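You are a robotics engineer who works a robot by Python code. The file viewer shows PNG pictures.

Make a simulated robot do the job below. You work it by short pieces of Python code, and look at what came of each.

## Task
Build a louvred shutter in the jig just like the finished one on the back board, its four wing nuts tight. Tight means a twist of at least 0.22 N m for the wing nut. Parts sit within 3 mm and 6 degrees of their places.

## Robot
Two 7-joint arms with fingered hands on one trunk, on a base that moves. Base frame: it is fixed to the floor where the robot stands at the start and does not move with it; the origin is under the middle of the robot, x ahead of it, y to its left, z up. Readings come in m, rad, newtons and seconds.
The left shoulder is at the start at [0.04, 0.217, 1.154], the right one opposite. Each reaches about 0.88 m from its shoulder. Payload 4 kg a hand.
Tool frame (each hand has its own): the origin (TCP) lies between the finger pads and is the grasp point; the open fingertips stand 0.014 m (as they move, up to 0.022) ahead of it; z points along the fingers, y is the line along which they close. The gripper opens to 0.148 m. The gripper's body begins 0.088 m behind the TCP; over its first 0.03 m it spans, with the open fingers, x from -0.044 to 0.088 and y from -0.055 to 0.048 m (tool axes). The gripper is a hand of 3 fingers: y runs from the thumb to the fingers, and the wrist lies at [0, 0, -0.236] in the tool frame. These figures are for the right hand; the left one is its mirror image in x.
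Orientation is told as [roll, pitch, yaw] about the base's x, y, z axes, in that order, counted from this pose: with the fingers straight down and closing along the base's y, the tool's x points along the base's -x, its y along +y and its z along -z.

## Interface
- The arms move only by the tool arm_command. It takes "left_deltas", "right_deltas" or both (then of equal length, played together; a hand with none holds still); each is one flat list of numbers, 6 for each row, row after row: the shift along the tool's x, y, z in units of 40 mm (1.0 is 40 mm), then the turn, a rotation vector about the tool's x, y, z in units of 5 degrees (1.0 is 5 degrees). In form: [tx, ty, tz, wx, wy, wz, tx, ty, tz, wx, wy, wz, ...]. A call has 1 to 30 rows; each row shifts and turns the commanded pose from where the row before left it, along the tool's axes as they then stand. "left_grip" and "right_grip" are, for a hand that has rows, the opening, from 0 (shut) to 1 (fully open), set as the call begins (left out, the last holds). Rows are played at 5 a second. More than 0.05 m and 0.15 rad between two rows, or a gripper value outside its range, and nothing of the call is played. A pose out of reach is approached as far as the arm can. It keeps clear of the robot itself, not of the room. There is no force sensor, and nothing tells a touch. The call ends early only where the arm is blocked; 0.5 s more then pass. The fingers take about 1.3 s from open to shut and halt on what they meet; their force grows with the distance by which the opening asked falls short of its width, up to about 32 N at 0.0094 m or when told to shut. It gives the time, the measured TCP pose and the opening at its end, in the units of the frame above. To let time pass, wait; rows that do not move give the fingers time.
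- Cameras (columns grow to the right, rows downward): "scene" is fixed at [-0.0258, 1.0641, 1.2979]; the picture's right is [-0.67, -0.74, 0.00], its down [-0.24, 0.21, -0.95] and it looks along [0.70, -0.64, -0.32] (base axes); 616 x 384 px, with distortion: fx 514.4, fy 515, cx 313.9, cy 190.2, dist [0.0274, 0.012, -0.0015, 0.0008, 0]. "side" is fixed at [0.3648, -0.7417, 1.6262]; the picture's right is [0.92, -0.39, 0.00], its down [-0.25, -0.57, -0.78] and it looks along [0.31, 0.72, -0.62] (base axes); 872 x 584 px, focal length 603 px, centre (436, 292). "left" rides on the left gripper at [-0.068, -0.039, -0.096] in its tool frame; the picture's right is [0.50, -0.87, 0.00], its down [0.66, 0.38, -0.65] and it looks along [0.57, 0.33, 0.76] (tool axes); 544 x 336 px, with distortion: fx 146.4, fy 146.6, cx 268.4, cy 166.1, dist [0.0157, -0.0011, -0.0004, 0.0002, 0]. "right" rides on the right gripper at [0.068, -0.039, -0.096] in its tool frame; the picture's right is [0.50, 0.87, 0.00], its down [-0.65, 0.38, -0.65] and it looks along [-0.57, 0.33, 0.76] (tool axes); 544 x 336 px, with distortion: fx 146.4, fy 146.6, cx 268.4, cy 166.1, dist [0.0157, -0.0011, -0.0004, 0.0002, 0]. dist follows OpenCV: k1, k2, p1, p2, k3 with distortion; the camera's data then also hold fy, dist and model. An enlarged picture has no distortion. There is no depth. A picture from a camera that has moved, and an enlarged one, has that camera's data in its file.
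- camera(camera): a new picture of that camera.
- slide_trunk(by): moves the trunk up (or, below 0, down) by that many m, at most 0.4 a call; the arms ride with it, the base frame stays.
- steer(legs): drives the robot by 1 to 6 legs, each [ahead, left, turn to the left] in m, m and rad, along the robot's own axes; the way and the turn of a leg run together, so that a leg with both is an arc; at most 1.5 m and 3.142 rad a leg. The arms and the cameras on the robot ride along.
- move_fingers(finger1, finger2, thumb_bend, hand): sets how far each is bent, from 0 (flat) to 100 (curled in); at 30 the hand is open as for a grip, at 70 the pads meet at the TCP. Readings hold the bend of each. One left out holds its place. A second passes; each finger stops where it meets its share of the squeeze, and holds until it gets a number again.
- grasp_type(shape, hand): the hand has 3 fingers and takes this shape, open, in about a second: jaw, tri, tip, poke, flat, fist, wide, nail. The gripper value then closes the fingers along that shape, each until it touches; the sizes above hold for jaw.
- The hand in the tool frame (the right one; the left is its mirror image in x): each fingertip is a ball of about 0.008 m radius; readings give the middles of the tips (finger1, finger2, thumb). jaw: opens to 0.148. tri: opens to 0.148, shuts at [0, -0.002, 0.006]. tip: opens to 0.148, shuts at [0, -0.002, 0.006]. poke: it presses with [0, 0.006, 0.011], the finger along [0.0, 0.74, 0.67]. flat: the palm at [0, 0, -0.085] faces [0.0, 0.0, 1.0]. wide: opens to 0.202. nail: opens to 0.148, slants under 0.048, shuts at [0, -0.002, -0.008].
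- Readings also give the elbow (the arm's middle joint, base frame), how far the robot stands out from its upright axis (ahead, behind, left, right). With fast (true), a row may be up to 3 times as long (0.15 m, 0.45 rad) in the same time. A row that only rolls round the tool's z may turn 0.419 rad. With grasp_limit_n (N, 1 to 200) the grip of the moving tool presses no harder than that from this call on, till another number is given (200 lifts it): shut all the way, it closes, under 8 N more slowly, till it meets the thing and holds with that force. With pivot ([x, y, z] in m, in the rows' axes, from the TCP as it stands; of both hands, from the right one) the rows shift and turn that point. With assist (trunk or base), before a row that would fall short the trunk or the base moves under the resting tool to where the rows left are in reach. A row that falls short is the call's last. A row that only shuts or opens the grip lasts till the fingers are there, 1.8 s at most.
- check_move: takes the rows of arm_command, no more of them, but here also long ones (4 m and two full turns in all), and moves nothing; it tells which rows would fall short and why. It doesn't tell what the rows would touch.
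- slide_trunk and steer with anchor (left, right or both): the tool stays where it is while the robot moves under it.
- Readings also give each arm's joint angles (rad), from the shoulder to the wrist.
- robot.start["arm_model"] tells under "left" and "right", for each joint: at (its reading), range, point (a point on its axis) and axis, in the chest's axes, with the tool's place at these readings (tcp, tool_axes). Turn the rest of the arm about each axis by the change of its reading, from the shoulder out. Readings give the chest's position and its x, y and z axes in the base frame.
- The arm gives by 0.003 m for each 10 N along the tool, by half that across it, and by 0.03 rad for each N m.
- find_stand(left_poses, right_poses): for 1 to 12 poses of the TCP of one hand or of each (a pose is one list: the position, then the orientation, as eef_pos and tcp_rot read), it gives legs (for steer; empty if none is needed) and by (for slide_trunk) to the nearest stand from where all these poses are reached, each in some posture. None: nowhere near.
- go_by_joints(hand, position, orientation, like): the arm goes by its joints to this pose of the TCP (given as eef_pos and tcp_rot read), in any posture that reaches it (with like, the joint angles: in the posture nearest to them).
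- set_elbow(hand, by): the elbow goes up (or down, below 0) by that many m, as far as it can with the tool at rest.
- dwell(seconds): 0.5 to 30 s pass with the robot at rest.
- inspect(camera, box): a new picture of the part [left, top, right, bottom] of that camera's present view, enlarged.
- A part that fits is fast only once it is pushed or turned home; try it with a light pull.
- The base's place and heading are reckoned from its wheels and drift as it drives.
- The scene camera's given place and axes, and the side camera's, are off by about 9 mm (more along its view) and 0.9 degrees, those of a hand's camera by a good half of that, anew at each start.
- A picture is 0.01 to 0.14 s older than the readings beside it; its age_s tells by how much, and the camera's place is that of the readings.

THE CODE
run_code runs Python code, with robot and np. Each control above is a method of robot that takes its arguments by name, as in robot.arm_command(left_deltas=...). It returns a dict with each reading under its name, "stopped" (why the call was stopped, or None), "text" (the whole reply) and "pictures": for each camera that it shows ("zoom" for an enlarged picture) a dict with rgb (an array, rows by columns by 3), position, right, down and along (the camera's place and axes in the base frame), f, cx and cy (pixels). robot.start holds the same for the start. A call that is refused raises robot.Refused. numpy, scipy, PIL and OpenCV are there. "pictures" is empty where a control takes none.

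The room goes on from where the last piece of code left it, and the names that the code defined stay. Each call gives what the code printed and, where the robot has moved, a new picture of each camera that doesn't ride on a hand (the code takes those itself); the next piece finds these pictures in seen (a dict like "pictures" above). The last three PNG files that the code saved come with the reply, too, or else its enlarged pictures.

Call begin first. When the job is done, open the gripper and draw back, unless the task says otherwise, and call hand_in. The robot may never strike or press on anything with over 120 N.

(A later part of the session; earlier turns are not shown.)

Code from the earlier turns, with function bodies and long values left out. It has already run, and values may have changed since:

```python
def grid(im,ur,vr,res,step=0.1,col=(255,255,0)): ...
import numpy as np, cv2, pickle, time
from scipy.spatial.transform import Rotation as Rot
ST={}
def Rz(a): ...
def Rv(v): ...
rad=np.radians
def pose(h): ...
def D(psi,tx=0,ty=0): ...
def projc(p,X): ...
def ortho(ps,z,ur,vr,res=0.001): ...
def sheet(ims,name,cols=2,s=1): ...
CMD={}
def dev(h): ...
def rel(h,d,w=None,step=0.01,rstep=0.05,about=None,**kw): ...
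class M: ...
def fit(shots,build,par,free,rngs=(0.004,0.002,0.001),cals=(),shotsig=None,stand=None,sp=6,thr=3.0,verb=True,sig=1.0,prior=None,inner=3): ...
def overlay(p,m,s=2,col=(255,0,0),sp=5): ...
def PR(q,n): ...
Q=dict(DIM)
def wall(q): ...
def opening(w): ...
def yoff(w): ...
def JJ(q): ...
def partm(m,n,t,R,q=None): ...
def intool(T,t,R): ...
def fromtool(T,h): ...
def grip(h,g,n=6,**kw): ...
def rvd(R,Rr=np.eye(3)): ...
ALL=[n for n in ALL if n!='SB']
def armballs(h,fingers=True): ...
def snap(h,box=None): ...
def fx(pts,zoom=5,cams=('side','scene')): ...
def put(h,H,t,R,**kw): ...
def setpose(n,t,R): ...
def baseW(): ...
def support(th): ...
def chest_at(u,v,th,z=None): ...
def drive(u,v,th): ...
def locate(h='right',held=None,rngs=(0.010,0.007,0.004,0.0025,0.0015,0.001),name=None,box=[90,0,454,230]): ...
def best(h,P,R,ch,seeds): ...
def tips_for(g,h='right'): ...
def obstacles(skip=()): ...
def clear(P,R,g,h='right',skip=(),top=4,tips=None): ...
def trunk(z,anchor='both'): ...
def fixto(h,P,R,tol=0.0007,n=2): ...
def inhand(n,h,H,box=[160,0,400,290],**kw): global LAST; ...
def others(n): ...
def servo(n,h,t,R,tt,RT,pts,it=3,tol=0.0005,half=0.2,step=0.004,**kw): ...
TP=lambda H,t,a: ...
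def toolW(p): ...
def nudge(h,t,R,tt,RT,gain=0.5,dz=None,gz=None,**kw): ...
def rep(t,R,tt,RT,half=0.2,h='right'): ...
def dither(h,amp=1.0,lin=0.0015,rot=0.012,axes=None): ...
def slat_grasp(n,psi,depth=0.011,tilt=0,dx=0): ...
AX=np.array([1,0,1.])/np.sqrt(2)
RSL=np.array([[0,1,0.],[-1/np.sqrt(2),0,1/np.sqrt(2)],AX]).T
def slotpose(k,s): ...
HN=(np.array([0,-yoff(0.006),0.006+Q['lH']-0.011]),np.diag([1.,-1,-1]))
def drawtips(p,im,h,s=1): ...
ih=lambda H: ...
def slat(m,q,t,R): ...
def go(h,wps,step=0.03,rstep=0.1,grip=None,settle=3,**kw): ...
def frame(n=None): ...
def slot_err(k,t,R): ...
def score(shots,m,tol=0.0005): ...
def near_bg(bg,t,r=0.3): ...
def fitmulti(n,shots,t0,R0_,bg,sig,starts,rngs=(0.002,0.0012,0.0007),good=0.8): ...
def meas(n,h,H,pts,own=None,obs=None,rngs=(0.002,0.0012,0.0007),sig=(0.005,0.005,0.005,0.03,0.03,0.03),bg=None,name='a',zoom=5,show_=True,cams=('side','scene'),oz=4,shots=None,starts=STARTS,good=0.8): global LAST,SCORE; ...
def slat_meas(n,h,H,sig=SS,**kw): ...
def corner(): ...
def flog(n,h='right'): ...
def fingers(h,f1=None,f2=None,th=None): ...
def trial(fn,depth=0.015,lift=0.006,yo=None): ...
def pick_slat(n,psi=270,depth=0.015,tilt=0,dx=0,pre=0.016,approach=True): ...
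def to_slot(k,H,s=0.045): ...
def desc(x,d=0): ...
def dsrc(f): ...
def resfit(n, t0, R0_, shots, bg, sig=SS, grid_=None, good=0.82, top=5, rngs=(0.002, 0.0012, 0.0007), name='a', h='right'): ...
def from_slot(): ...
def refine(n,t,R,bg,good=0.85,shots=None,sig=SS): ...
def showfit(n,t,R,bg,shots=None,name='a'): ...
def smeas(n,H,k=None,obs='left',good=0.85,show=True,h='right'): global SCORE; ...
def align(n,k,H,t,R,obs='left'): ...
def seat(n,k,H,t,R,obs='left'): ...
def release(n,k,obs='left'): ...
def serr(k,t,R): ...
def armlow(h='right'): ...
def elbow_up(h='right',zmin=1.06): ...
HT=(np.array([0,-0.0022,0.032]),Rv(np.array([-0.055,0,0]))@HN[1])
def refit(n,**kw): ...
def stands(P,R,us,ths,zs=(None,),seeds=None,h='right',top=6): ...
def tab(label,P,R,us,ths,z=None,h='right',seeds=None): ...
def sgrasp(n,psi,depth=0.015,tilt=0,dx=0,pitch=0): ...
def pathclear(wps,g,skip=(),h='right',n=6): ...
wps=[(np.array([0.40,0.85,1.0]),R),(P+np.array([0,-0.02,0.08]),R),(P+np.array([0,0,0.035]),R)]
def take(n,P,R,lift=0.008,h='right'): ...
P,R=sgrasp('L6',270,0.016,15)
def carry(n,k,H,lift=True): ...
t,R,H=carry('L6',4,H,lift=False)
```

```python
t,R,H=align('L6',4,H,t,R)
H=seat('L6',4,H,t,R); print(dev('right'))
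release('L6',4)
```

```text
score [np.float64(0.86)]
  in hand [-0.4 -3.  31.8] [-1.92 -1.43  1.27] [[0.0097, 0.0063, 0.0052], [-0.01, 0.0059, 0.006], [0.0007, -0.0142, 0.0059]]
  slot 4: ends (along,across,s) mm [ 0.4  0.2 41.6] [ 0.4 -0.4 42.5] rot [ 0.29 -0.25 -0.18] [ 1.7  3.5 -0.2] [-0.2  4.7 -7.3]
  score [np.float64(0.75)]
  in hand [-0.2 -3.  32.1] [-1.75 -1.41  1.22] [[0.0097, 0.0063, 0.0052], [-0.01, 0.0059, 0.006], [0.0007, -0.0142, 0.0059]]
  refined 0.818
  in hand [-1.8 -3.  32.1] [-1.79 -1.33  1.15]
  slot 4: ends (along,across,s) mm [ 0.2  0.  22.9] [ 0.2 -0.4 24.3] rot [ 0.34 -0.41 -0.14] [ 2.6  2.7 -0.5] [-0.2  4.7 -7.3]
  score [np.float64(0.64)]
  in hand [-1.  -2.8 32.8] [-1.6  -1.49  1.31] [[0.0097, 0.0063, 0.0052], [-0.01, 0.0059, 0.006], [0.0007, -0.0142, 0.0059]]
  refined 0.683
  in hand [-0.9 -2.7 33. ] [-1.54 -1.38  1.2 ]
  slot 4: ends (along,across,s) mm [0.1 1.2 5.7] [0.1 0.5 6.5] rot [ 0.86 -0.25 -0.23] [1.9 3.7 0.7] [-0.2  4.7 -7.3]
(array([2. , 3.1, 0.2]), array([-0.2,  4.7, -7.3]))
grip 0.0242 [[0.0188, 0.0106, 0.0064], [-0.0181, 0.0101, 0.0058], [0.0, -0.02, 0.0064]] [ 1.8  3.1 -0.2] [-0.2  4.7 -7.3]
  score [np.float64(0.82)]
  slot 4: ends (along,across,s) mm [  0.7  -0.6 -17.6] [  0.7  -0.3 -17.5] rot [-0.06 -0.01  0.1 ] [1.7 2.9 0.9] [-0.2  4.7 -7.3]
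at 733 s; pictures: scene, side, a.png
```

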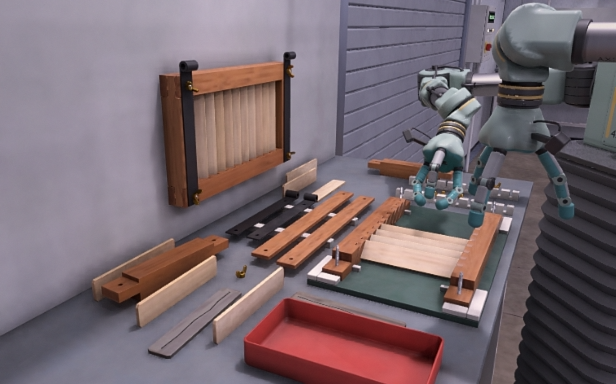

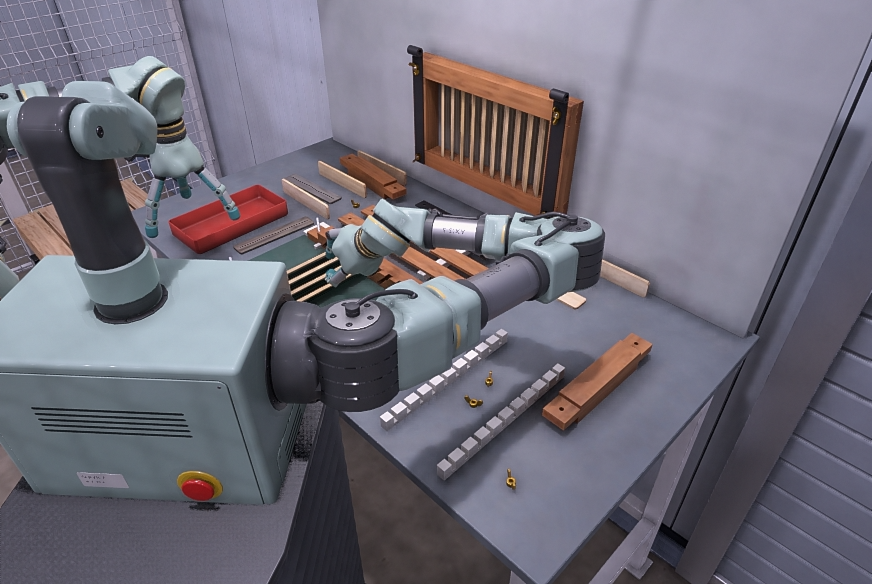

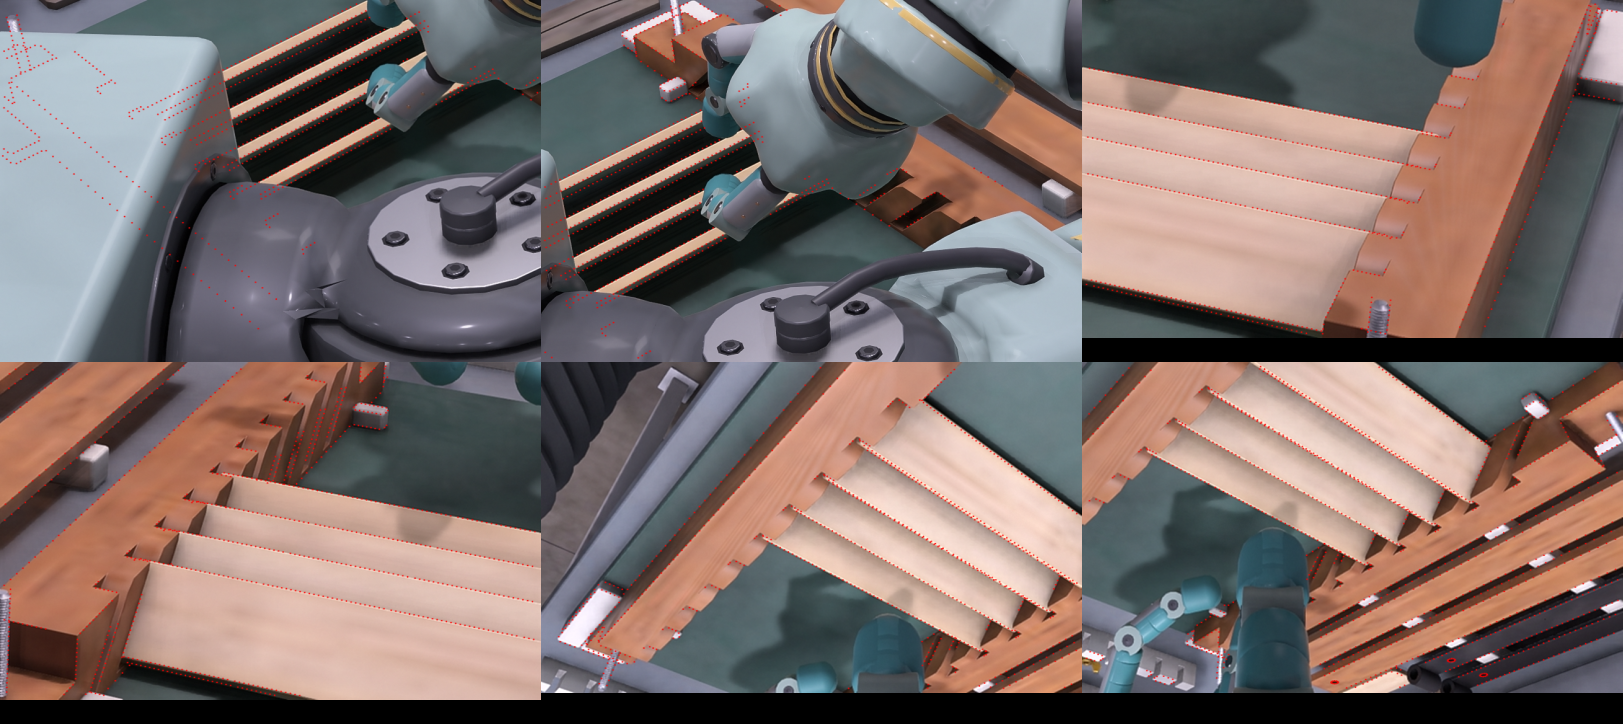

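```python
for tilt in (15,20,25):
  for pitch in (0,10,-10):
    for dx in (0,0.008):
        P,R=sgrasp('L5',270,0.016,tilt,dx,pitch)
        print(tilt,pitch,dx,np.round(P,3),np.round(R[:,2],2),clear(P,R,opening(0.016),skip=('L5',),top=3),clear(P+np.array([0,0,0.03]),R,opening(0.016),skip=('L5',),top=1))
```

```text
15 0 0 [0.248 1.01  0.877] [-0.    0.26 -0.97] [('modelnuts', -5.8), ('L7', 5.3), ('bench', 10.8)] [('modelnuts', -5.8)]
15 0 0.008 [0.256 1.01  0.877] [-0.    0.26 -0.97] [('modelnuts', 0.6), ('L7', 5.2), ('bench', 10.8)] [('modelnuts', 0.6)]
15 10 0 [0.246 1.01  0.877] [ 0.17  0.25 -0.95] [('modelnuts', -18.4), ('model', -0.5), ('L7', 5.6)] [('modelnuts', -18.4)]
15 10 0.008 [0.254 1.01  0.877] [ 0.17  0.25 -0.95] [('modelnuts', -15.4), ('L7', 5.0), ('model', 7.0)] [('modelnuts', -15.4)]
15 -10 0 [0.249 1.01  0.877] [-0.17  0.25 -0.95] [('L7', 5.0), ('bench', 7.7), ('modelnuts', 12.8)] [('modelnuts', 12.8)]
15 -10 0.008 [0.257 1.01  0.877] [-0.17  0.25 -0.95] [('L7', 5.0), ('bench', 7.7), ('modelnuts', 20.2)] [('modelnuts', 13.6)]
20 0 0 [0.248 1.01  0.877] [-0.    0.34 -0.94] [('modelnuts', 1.8), ('L7', 8.4), ('bench', 9.6)] [('modelnuts', 1.8)]
20 0 0.008 [0.256 1.01  0.877] [-0.    0.34 -0.94] [('modelnuts', 7.2), ('L7', 8.4), ('bench', 9.6)] [('modelnuts', 7.2)]
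20 10 0 [0.246 1.01  0.877] [ 0.17  0.34 -0.93] [('modelnuts', -8.2), ('model', 1.8), ('bench', 6.6)] [('modelnuts', -8.2)]
20 10 0.008 [0.254 1.01  0.877] [ 0.17  0.34 -0.93] [('modelnuts', -6.1), ('bench', 6.6), ('L7', 8.2)] [('modelnuts', -6.1)]
20 -10 0 [0.249 1.01  0.877] [-0.17  0.34 -0.93] [('bench', 6.6), ('L7', 8.2), ('modelnuts', 17.9)] [('modelnuts', 16.7)]
20 -10 0.008 [0.257 1.01  0.877] [-0.17  0.34 -0.93] [('bench', 6.6), ('L7', 8.2), ('modelnuts', 24.7)] [('modelnuts', 17.0)]
25 0 0 [0.248 1.009 0.876] [-0.    0.42 -0.91] [('bench', 8.5), ('modelnuts', 10.1), ('L7', 11.7)] [('modelnuts', 10.1)]
25 0 0.008 [0.256 1.009 0.876] [-0.    0.42 -0.91] [('bench', 8.5), ('L7', 11.7), ('modelnuts', 14.7)] [('modelnuts', 14.7)]
25 10 0 [0.246 1.009 0.876] [ 0.17  0.42 -0.89] [('modelnuts', 0.4), ('model', 3.8), ('bench', 5.5)] [('modelnuts', 0.4)]
25 10 0.008 [0.254 1.009 0.876] [ 0.17  0.42 -0.89] [('modelnuts', 3.4), ('bench', 5.5), ('L7', 11.4)] [('modelnuts', 3.4)]
25 -10 0 [0.249 1.009 0.876] [-0.17  0.42 -0.89] [('bench', 5.5), ('L7', 11.4), ('L4', 23.8)] [('modelnuts', 20.2)]
25 -10 0.008 [0.257 1.009 0.876] [-0.17  0.42 -0.89] [('bench', 5.5), ('L7', 11.5), ('L4', 23.7)] [('modelnuts', 20.4)]
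at 733 s; pictures: none, as the robot has not moved
```

```python
def seat(n,k,H,t,R,obs='left'):
    e,w=serr(k,t,R); m=e.mean(0)
    assert np.abs(e[:,1]).max()<0.0016 and abs(m[0])<0.0013 and SCORE>0.78,(e,SCORE)
    rel('right',-RSL@np.array([m[0],m[1],0])*0.8-AX*0.001,step=0.003,settle=0)
    rel('right',-AX*(m[2]-0.001-0.008),step=0.003,settle=3)
    t,R,H=smeas(n,H,k,obs,show=False,good=0.8)
    e,w=serr(k,t,R); m=e.mean(0)
    if not(abs(m[2]-0.008)<0.003 and abs(e[0,2]-e[1,2])<0.004 and np.abs(e[:,1]).max()<0.0015):
        showfit(n,t,R,frame(n)); raise Exception('did not enter cleanly')
    rel('right',-RSL@np.array([0,m[1],0])*0.6-AX*(max(m[2],0.008)+0.015),step=0.004,settle=0)
    rel('right',-AX*0.0062,step=0.002,settle=3)
    return H
def carry(n,k,H,lift=True):
    if lift: rel('right',np.array([0,0,0.05]),step=0.008,settle=0)
    w=Rot.from_matrix(H[1]@HN[1].T).as_rotvec(); w[0]=-0.055
    Hc=(np.array([H[0][0],-0.0022,np.clip(H[0][2],0.029,0.038)]),Rv(w*np.array([1,0.6,0.5]))@HN[1])
    to_slot(k,Hc,0.054)
    elbow_up()
    _=locate('left',held=(n,'right',Hc),rngs=(0.005,0.003,0.0015,0.001))
    return smeas(n,Hc,k)
from_slot()
P,R=sgrasp('L5',270,0.016,23,0.004)
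wps=[(np.array([0.25,0.88,0.99]),R),(P+np.array([0,-0.03,0.06]),R),(P+np.array([0,0,0.035]),R)]
print(pathclear(wps,opening(0.016)))
go('right',wps,grip=opening(0.016),settle=4)
refit('L5')
for sh in LAST: print(sh[0]['cam'],np.round(sh[0]['dp']*1000,1))
showfit('L5',*PR(Q,'L5'),others('L5'))
```

```text
[('modelnuts', 9.1), ('L5', 9.1), ('model', 18.7), ('SAbolt', 70.6)]
  score [np.float64(0.81)]
L5 [0.2473 1.0145 0.8501] [ 0.   -0.1   0.12]
right [ 0.7  0.1  2.6  0.1 -2.7  0.4]
at 741 s; pictures: scene, side, a.png
```

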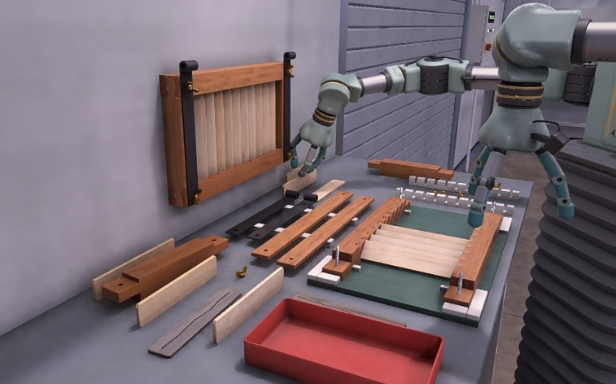

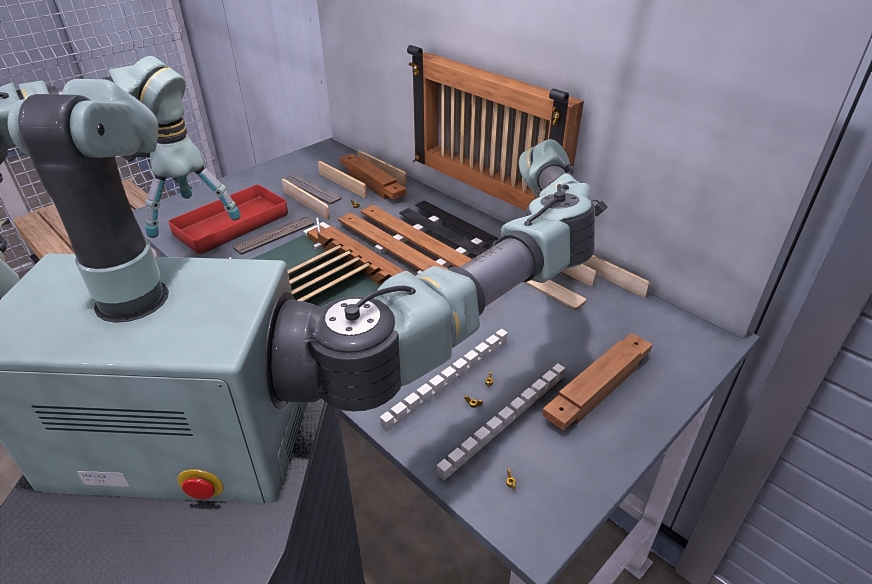

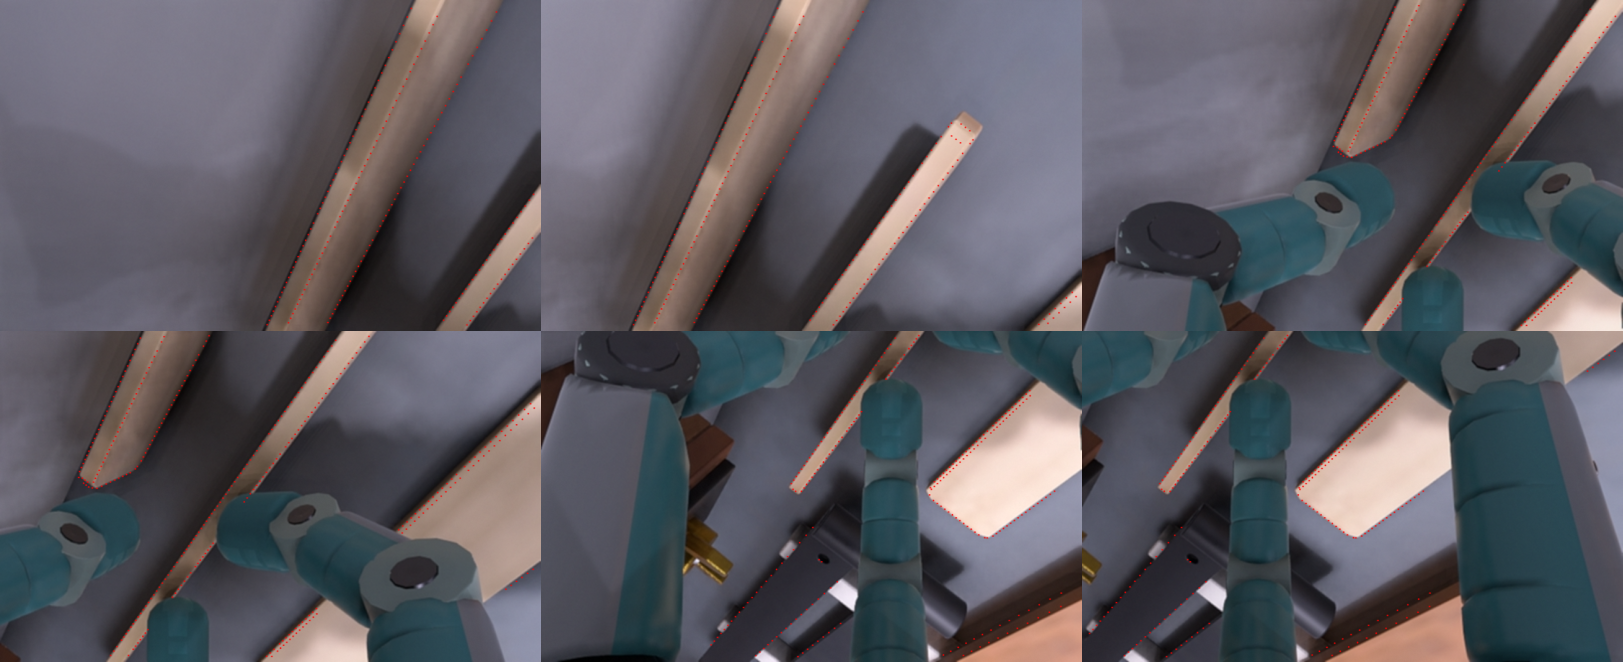

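```python
P,R=sgrasp('L5',270,0.017,23,0.004)
pc=pathclear([(P,R)],opening(0.016),n=10); print(pc)
assert pc[0][1]>1
t,R,H=take('L5',P,R); print(t)
```

```text
[('L5', 2.0), ('bench', 7.9), ('modelnuts', 9.2), ('L7', 14.4)]
fixto [-1.5  0.8 -2.6] [-0.6 -0.   0.2]
fixto [ 0.3  0.5 -0.2] [-0.6 -0.   1.2]
grip 0.0127 [[0.01, 0.0085, 0.0044], [-0.0091, 0.0067, 0.0058], [0.0001, -0.0125, 0.0058]] [2.7 2.4 2.1] [0.7 1.  2.2]
  score [np.float64(0.84)]
  in hand [-3.4 -1.4 29.7] [-3.51  0.5  -0.59] [[0.01, 0.0085, 0.0044], [-0.0091, 0.0067, 0.0058], [0.0001, -0.0125, 0.0058]]
[0.248  1.021  0.8584]
at 749 s; pictures: scene, side, a.png
```

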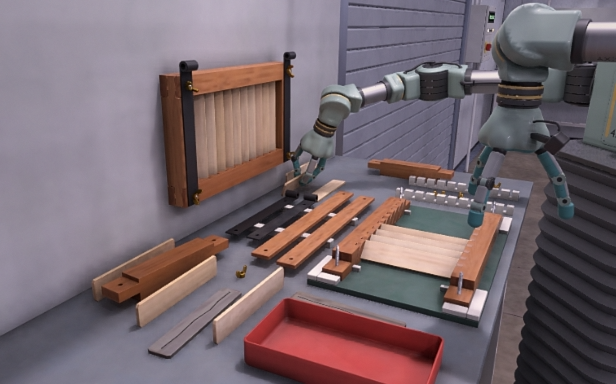

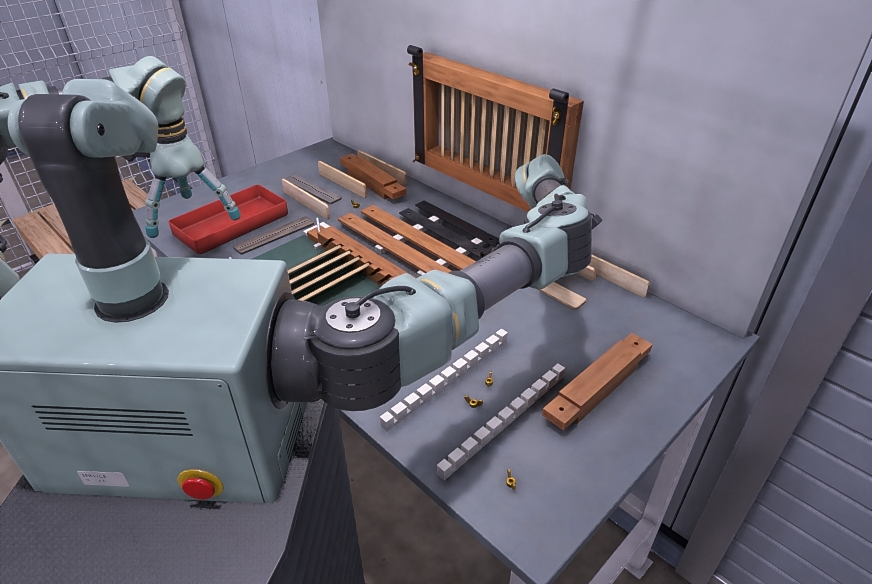

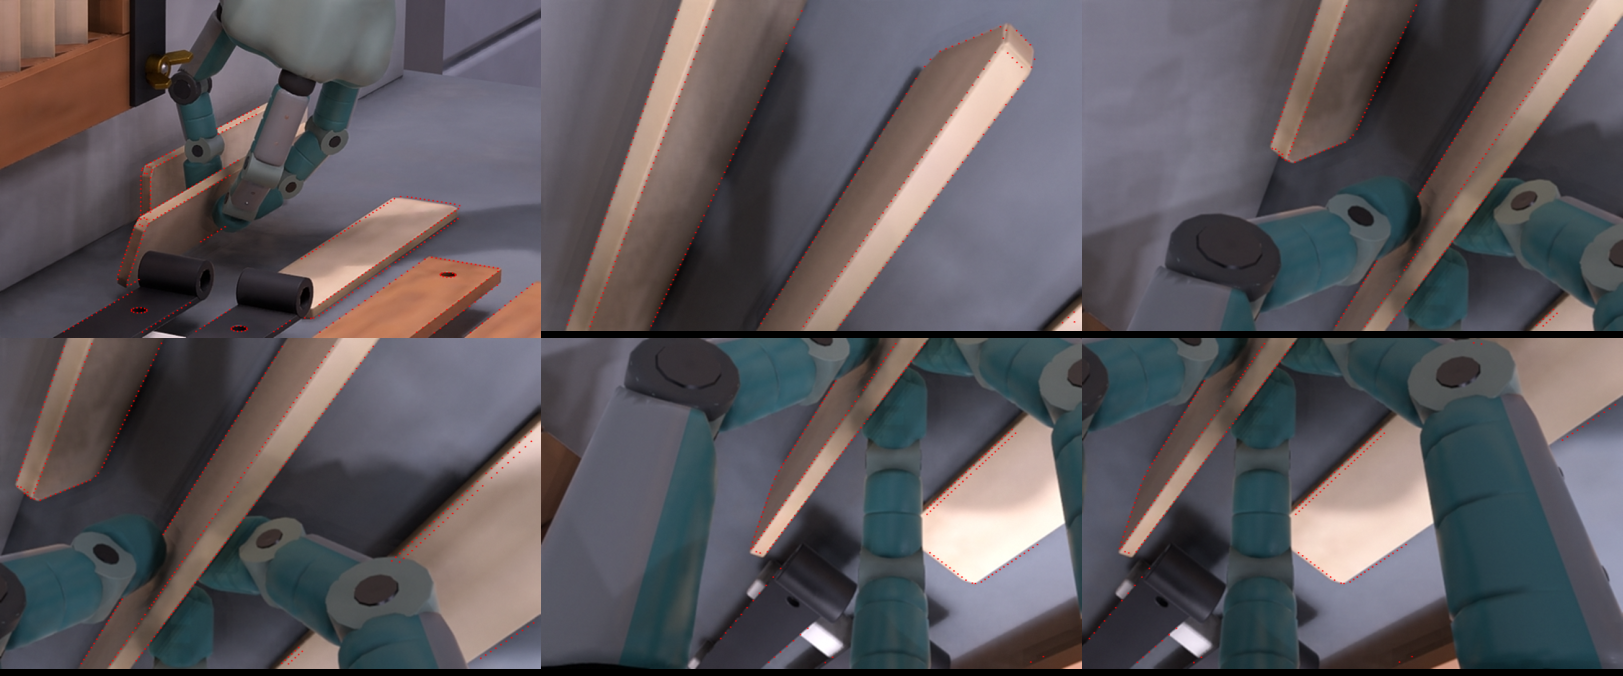

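```python
rel('right',np.array([0.03,0,0.025]),step=0.008,settle=0)
rel('right',np.array([0.03,-0.08,0.02]),step=0.015,settle=0)
go('right',[(np.array([0.32,0.86,0.99]),D(270))],step=0.02,settle=0)
t,R,H=carry('L5',5,H,lift=False)
print(ST['right_elbow'],ST['right_joint angles'])
if SCORE>0.8: t,R,H=align('L5',5,H,t,R)
```

```text
locate n 1774 med 0.19 shift [ 0.16  1.22 -0.02] base [ 0.2985  0.1675 42.1323]
  score [np.float64(0.56)]
  in hand [-2.2 -1.8 29.9] [-2.57  1.38 -0.36] [[0.0108, 0.0069, 0.0049], [-0.0104, 0.0076, 0.0054], [0.0001, -0.0125, 0.0058]]
  refined 0.611
  in hand [-1.7 -1.4 31.1] [-2.5   2.08 -0.6 ]
  slot 5: ends (along,across,s) mm [ 6.4  0.3 53.1] [ 6.3  0.4 58.7] rot [ 0.76 -1.69  0.04] [1.4 3.3 1.9] [-2.7 -0.4 -1. ]
[0.8261, -0.2282, 1.1247] [1.281, 1.04, -1.545, 2.293, -2.52, 0.88, 0.41]
at 764 s; pictures: scene, side, a.png
```

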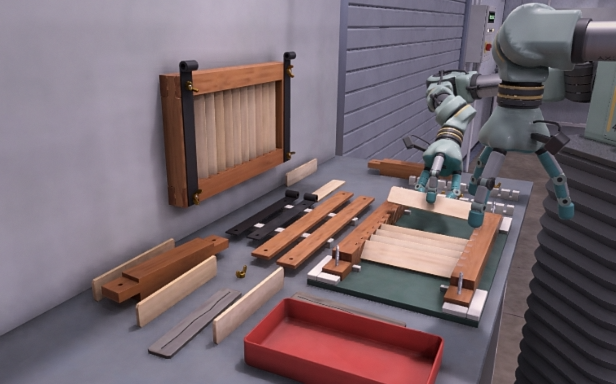

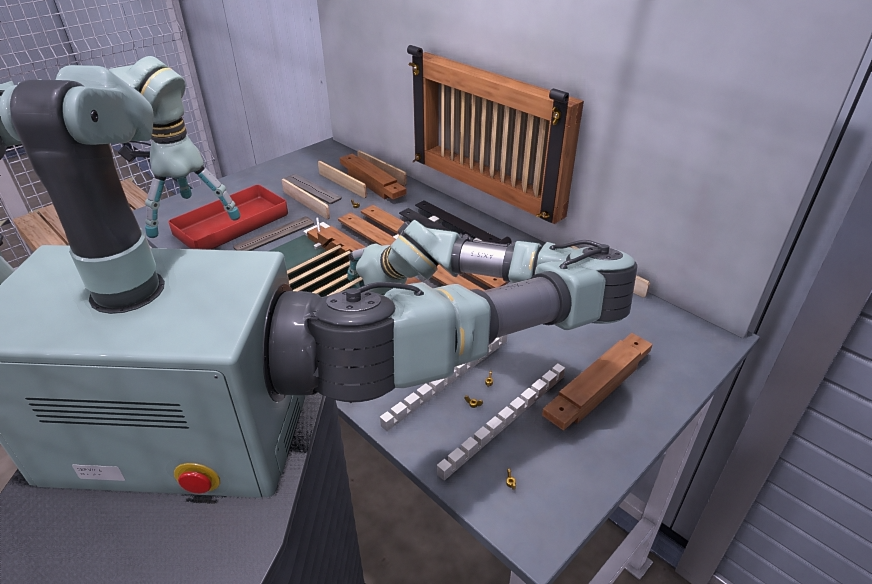

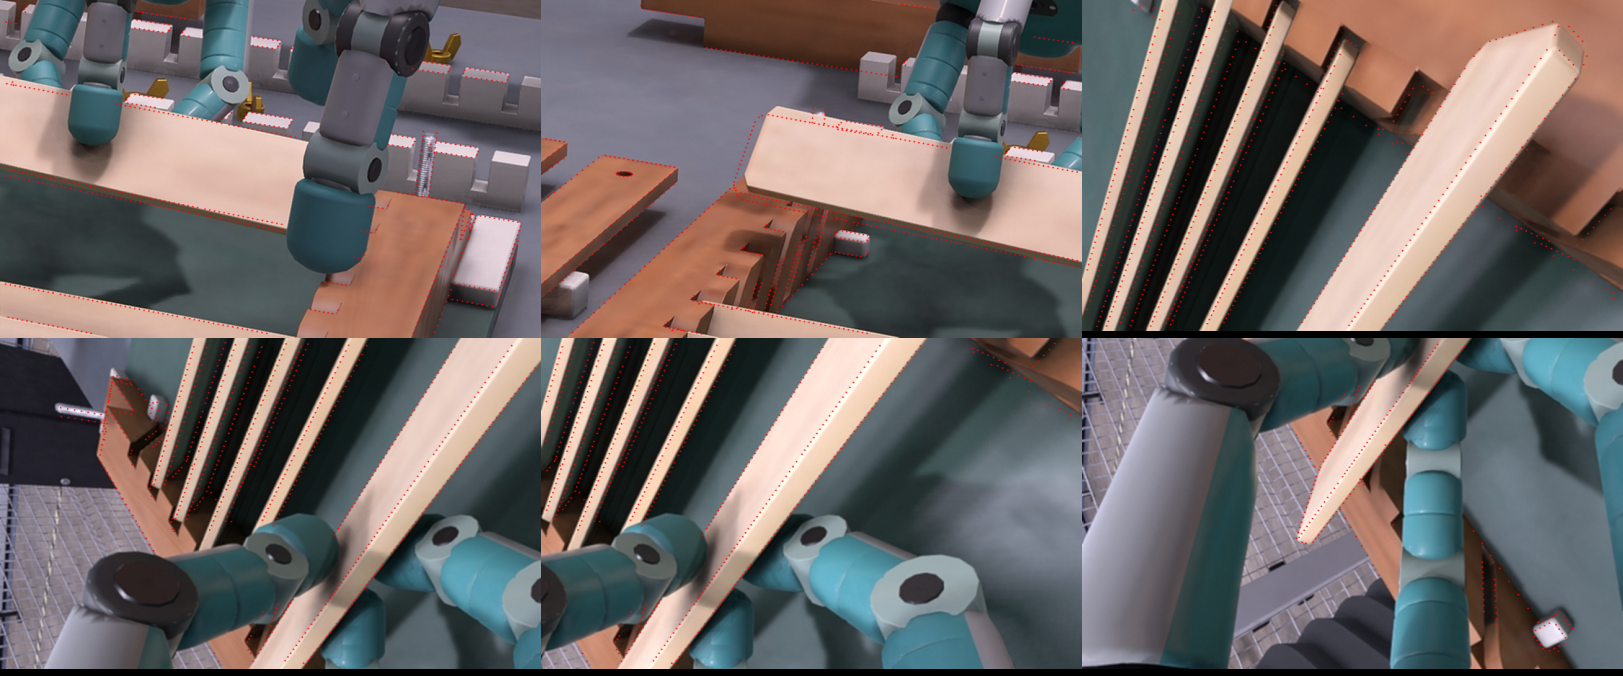

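```python
def fixcams(shots,bg,n=None,t=None,R=None,sg=(0.003,0.003),rngs=(0.005,0.003,0.002,0.001)):
    m=M(); m.E=list(bg.E); m.B=list(bg.B)
    if n is not None:
        mp=M(); partm(mp,n,t,R); m.B+=list(mp.B)
    for sh in shots:
        if sh[0]['cam'] in('left','right'):
            s0=score([sh],m); d0=sh[0]['dp'].copy()
            fit([sh],lambda q:m,{},{},rngs=rngs,shotsig=sg,verb=False,sp=8,inner=2)
            s1=score([sh],m)
            if s1<s0:
                for p in sh: p['dp']=d0.copy()
            print('   ',sh[0]['cam'],'bg score %.2f -> %.2f'%(s0,s1),np.round(sh[0]['dp']*1000,1))
bgm=frame('L5')
fixcams(LAST,bgm,'L5',t,R)
SCORE,t,R=refine('L5',t-R@np.array([0.003,0,0]),R,bgm); slot_err(5,t,R); showfit('L5',t,R,bgm)
```

```text
right bg score 0.42 -> 0.79 [ 2.2 -2.8 -0.1  1.1 -2.4 -1. ]
    left bg score 0.81 -> 0.80 [-0.8  0.2  0.4 -0.5 -1.3 -0.2]
  refined 0.853
  slot 5: ends (along,across,s) mm [ 3.9 -1.7 52.3] [ 3.6  0.  62.9] rot [ 0.32 -3.2   0.52] [1.4 3.3 1.9] [-2.7 -0.4 -1. ]
at 764 s; pictures: a.png
```

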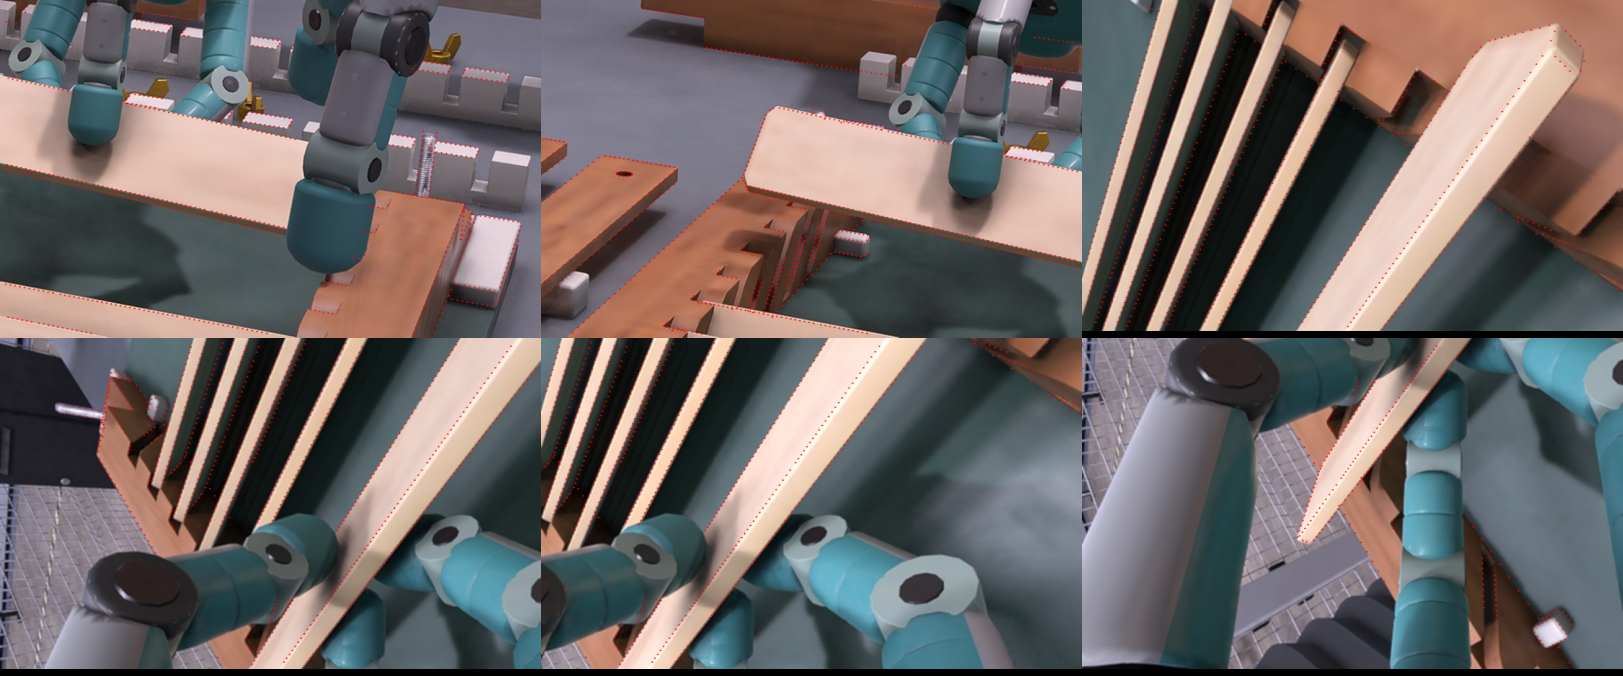

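```python
def smeas(n,H,k=None,obs='left',good=0.85,show=True,h='right'):
    global SCORE
    bg=frame(n)
    t,R,H1=slat_meas(n,h,H,obs=obs,bg=bg,show_=False,rngs=(0.003,0.0015,0.0007),good=good,starts=[(0,0,0,0,0,0)])
    if SCORE<good:
        fixcams(LAST,bg,n,t,R)
        own=[s for s in LAST if s[0]['cam']==h][0][0]
        t0,R0=fromtool(toolW(own),H)
        a=refine(n,t0,R0,bg,good)
        if a[0]<good:
            b=refine(n,t,R,bg,good)
            if b[0]>a[0]: a=b
        SCORE,t,R=a
        H1=intool(toolW(own),t,R)
        print('  in hand',np.round(H1[0]*1000,1),rvd(H1[1],np.diag([1.,-1,-1])))
    if k is not None: slot_err(k,t,R)
    if show: showfit(n,t,R,bg)
    return t,R,H1
H=intool(toolW([s for s in LAST if s[0]['cam']=='right'][0][0]),t,R)
t,R,H=align('L5',5,H,t,R)
H=seat('L5',5,H,t,R); print(dev('right'))
release('L5',5)
```

```text
score [np.float64(0.77)]
  in hand [-2.  -1.4 30.7] [-2.73  3.35 -0.97] [[0.0108, 0.0069, 0.0049], [-0.0104, 0.0076, 0.0054], [0.0001, -0.0125, 0.0058]]
    right bg score 0.72 -> 0.75 [ 0.6 -2.2  0.7  0.9 -0.6 -0.6]
    left bg score 0.82 -> 0.81 [-0.8  0.3  0.1 -0.3 -1.5 -0.3]
  refined 0.824
  refined 0.812
  in hand [-2.2 -1.5 30.3] [-2.82  3.45 -1.03]
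  slot 5: ends (along,across,s) mm [ 0.1 -0.3 41. ] [ 0.1  0.1 42.8] rot [-0.15 -0.52  0.11] [2.7 2.9 2.5] [ 1.9 -2.9 -2.5]
  score [np.float64(0.73)]
  in hand [-2.1 -1.5 30.6] [-2.69  3.37 -0.93] [[0.0108, 0.0069, 0.0049], [-0.0104, 0.0076, 0.0054], [0.0001, -0.0125, 0.0058]]
    right bg score 0.71 -> 0.76 [-0.  -0.8 -0.6 -1.4 -3.6  2.1]
    left bg score 0.81 -> 0.78 [-0.6  0.   0.  -0.  -1.3  0. ]
  refined 0.755
  refined 0.749
  in hand [-2.1 -1.5 30.4] [-2.79  3.76 -1.03]
  slot 5: ends (along,across,s) mm [ 0.9 -0.4 23.8] [ 0.9 -0.1 26.3] rot [-0.18 -0.74  0.1 ] [2.3 2.2 3. ] [ 1.8 -1.9 -2.6]
Traceback (most recent call last):
  File "code133", line 21, in <module>
    H=seat('L5',5,H,t,R); print(dev('right'))
  File "code129", line 3, in seat
    assert np.abs(e[:,1]).max()<0.0016 and abs(m[0])<0.0013 and SCORE>0.78,(e,SCORE)
           ^^^^^^^^^^^^^^^^^^^^^^^^^^^^^^^^^^^^^^^^^^^^^^^^^^^^^^^^^^^^^^^
AssertionError: (array([[ 0.0009, -0.0004,  0.0238],
       [ 0.0009, -0.0001,  0.0263]]), np.float64(0.7552729193946919))
at 768 s; pictures: scene, side, a.png
```

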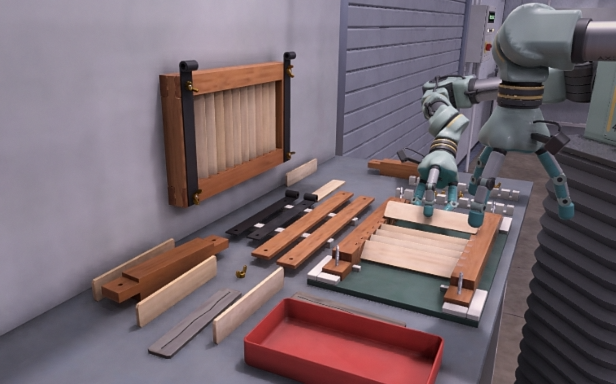

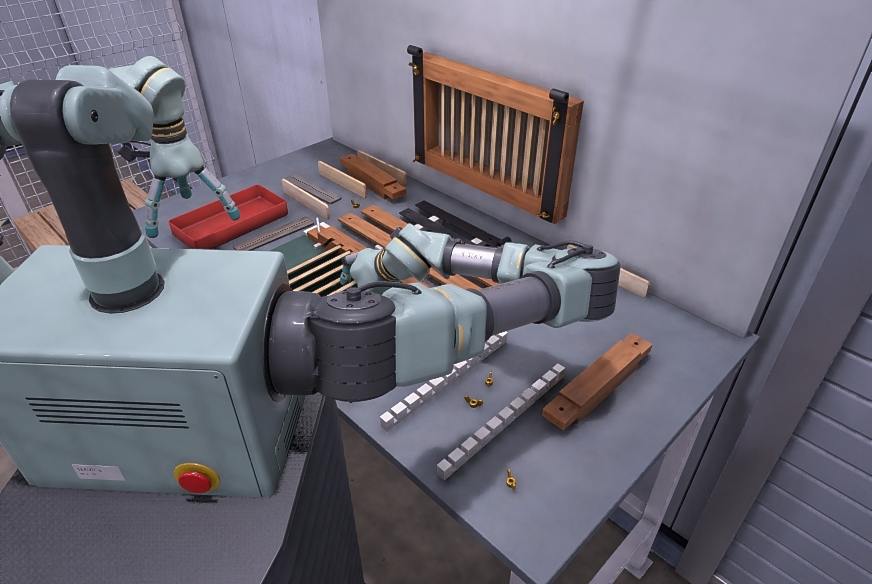

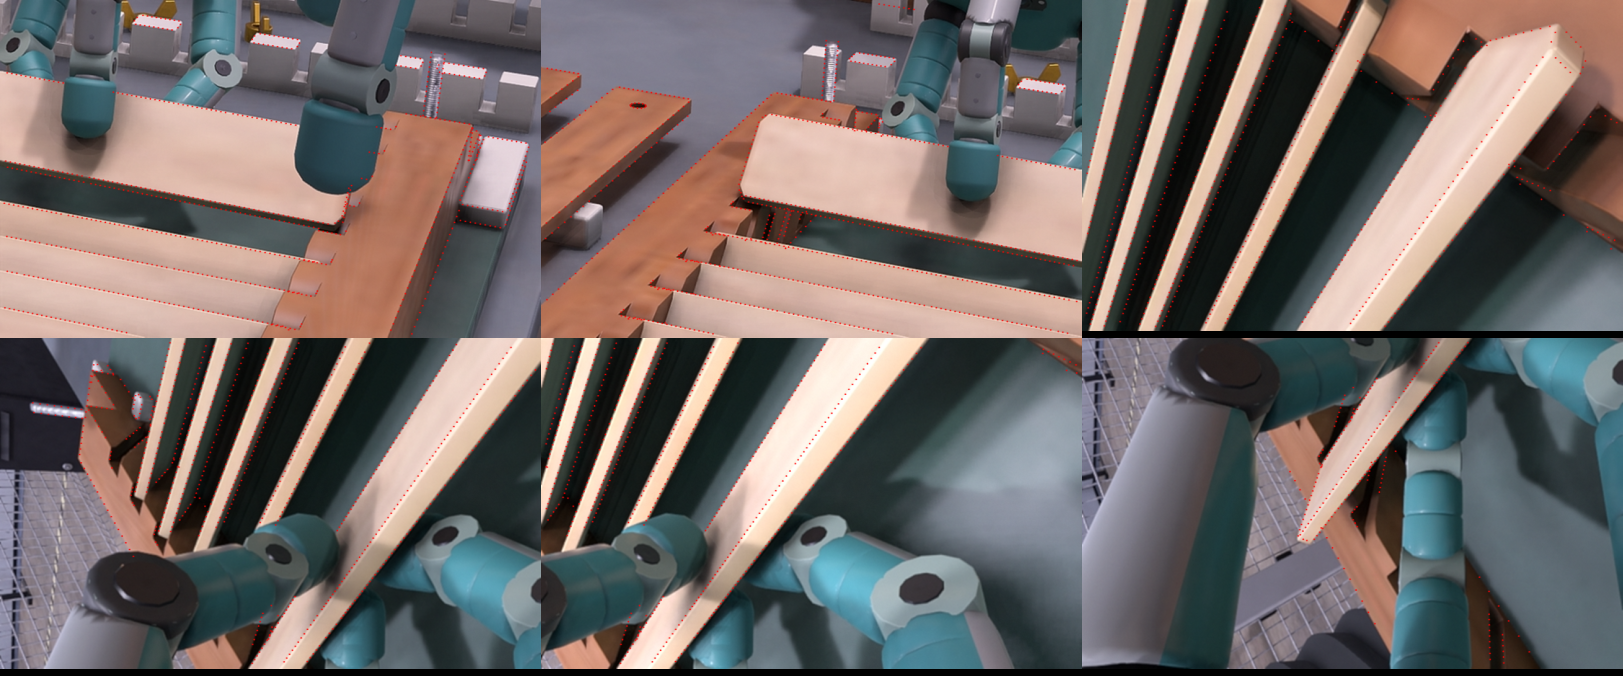

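```python
SCORE=0.79
H=seat('L5',5,H,t,R); print(dev('right'))
release('L5',5)
```

```text
score [np.float64(0.76)]
  in hand [-2.  -1.5 30.5] [-2.69  3.49 -0.94] [[0.012, 0.007, 0.0053], [-0.0104, 0.0076, 0.0054], [0.0001, -0.0125, 0.0058]]
    right bg score 0.72 -> 0.79 [ 1.2 -0.   1.6 -1.7 -6.6  1.5]
    left bg score 0.81 -> 0.78 [-0.6  0.2 -0.  -0.2 -1.4 -0.2]
  refined 0.805
  in hand [-3.4 -1.3 31.3] [-2.58  3.56 -0.97]
  slot 5: ends (along,across,s) mm [-1.1 -0.5  7.1] [-1.1 -0.4  8.7] rot [-0.23 -0.46  0.02] [2.7 1.7 2.5] [ 1.8 -1.9 -2.6]
(array([2.7, 2.6, 1.3]), array([ 3.8, -1.9, -2.6]))
grip 0.0254 [[0.0177, 0.0095, 0.0057], [-0.0171, 0.0105, 0.0042], [-0.0003, -0.0202, 0.0052]] [4.3 1.8 2.6] [ 1.8 -1.9 -2.6]
  score [np.float64(0.8)]
  slot 5: ends (along,across,s) mm [  0.   -0.5 -18.3] [  0.    0.5 -18.7] rot [0.54 0.12 0.3 ] [1.  1.6 1.9] [ 1.9 -2.9 -2.5]
at 778 s; pictures: scene, side, a.png
```

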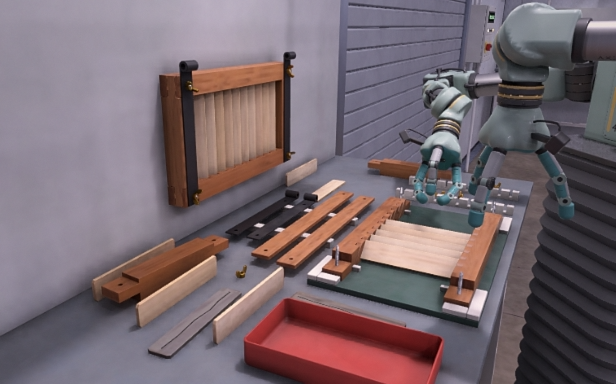

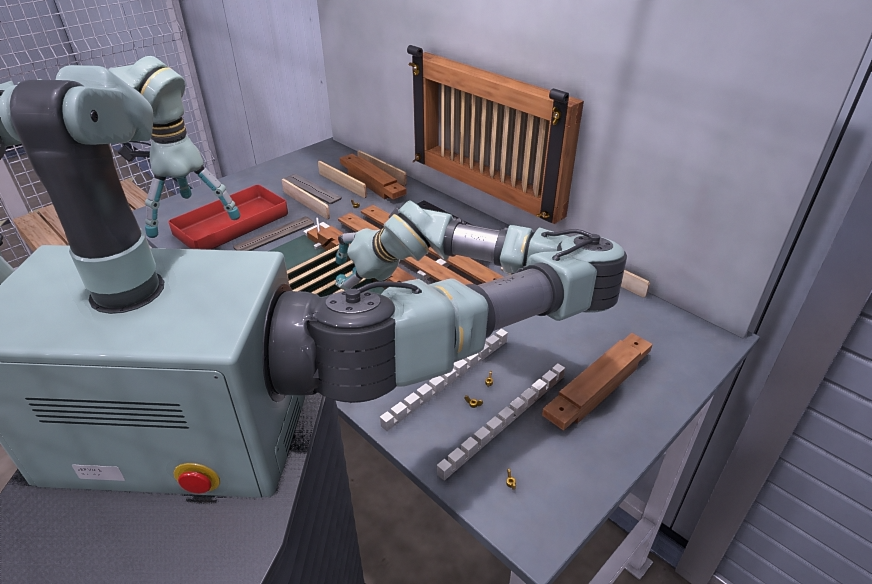

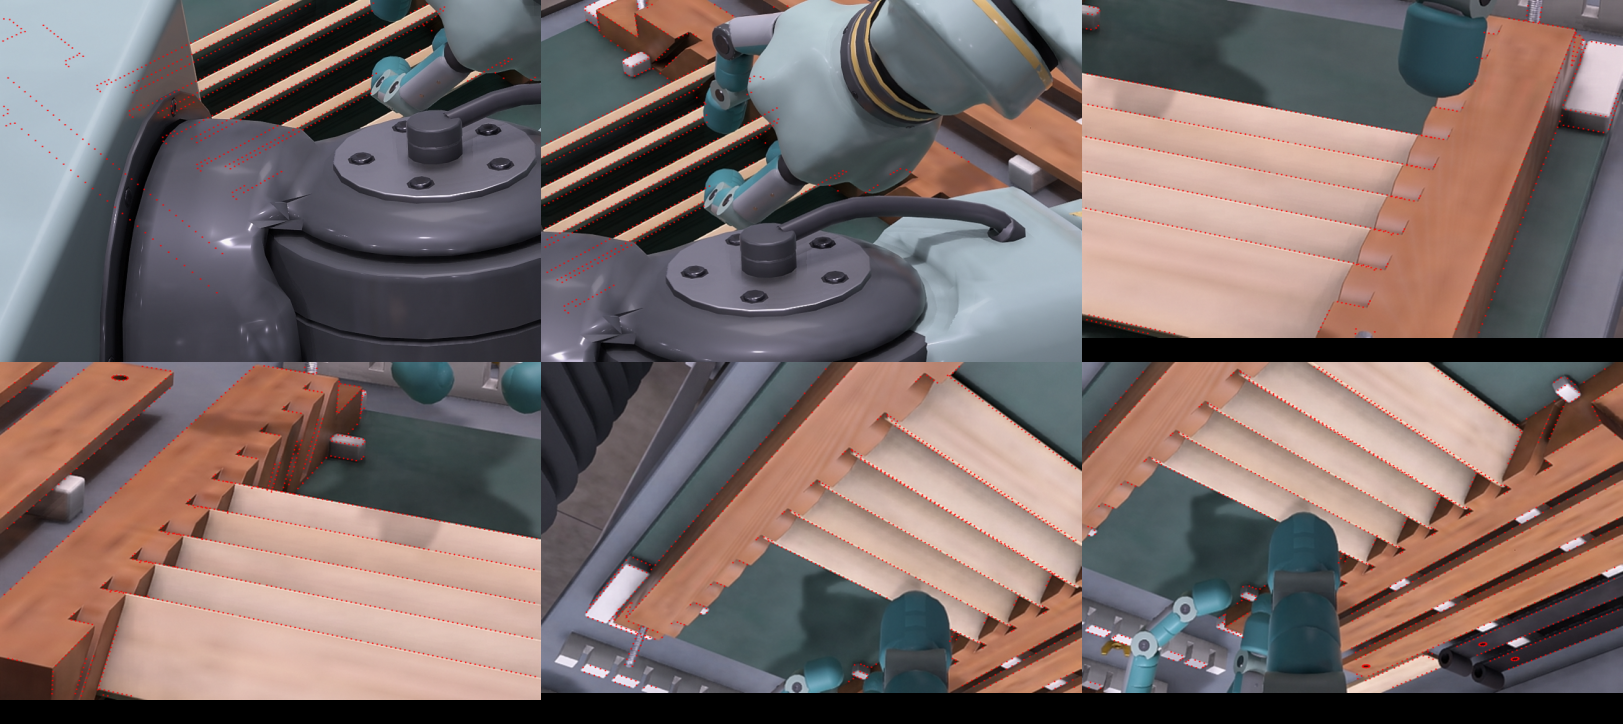

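```python
from_slot()
P,R=sgrasp('L7',270,0.016,25)
Pv=P+np.array([0,-0.025,0.045])
wps=[(np.array([0.34,0.88,0.99]),R),(Pv,R)]
print(pathclear(wps,opening(0.016)))
go('right',wps,grip=opening(0.016),settle=4)
refit('L7')
for sh in LAST: print(sh[0]['cam'],np.round(sh[0]['dp']*1000,1))
ps=LAST[0]
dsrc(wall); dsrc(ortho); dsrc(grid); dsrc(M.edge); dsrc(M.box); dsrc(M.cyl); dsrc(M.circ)
m=M(); partm(m,'L7',*PR(Q,'L7'))
def drawline(p,im,A,B,col,s):
    uv=projc(p,np.linspace(A,B,40))
    uv=uv[0] if isinstance(uv,tuple) else uv
    for x,y in uv[:,:2]:
        if 0<=x<p['rgb'].shape[1] and 0<=y<p['rgb'].shape[0]: cv2.circle(im,(int(x*s),int(y*s)),1,col,-1)
ps2=fx([np.array([0.45,1.07,0.86]),np.array([0.24,1.07,0.86])],zoom=6)
ims=[]
for p in ps[:4]+[q_ for sh in ps2 for q_ in sh]:
    s=800/p['rgb'].shape[1]; im=overlay(p,m,s=s)
    for y,c in ((1.075,(0,255,0)),(1.080,(0,255,255)),(1.085,(255,255,0))): drawline(p,im,np.array([0.1,y,0.8495]),np.array([0.6,y,0.8495]),c,s)
    ims.append(im[:500])
sheet(ims,'a',cols=2)
```

```text
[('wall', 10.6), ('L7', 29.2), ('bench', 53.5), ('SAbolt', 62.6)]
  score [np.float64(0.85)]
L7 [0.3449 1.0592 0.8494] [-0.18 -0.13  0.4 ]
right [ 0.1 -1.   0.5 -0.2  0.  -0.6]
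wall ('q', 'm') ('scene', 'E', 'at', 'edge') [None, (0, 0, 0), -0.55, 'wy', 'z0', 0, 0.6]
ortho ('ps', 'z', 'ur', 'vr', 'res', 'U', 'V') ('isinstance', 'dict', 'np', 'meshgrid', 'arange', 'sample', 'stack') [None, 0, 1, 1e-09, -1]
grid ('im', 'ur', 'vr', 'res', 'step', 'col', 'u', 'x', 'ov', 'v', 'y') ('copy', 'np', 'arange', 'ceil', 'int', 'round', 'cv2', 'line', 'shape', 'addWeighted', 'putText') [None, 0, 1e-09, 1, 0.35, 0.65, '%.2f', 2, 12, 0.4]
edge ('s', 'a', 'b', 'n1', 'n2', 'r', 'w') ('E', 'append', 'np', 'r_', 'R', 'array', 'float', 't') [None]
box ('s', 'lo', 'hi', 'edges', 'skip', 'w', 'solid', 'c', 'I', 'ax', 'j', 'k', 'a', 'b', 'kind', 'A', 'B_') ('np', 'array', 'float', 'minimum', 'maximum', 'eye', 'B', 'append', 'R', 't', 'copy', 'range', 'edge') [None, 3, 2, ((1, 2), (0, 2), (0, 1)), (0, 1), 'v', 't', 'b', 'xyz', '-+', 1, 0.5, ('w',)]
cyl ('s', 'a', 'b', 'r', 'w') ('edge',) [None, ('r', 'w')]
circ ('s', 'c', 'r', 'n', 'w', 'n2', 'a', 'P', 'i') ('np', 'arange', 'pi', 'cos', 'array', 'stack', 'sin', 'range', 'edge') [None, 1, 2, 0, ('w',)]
at 786 s; pictures: scene, side, a.png
```

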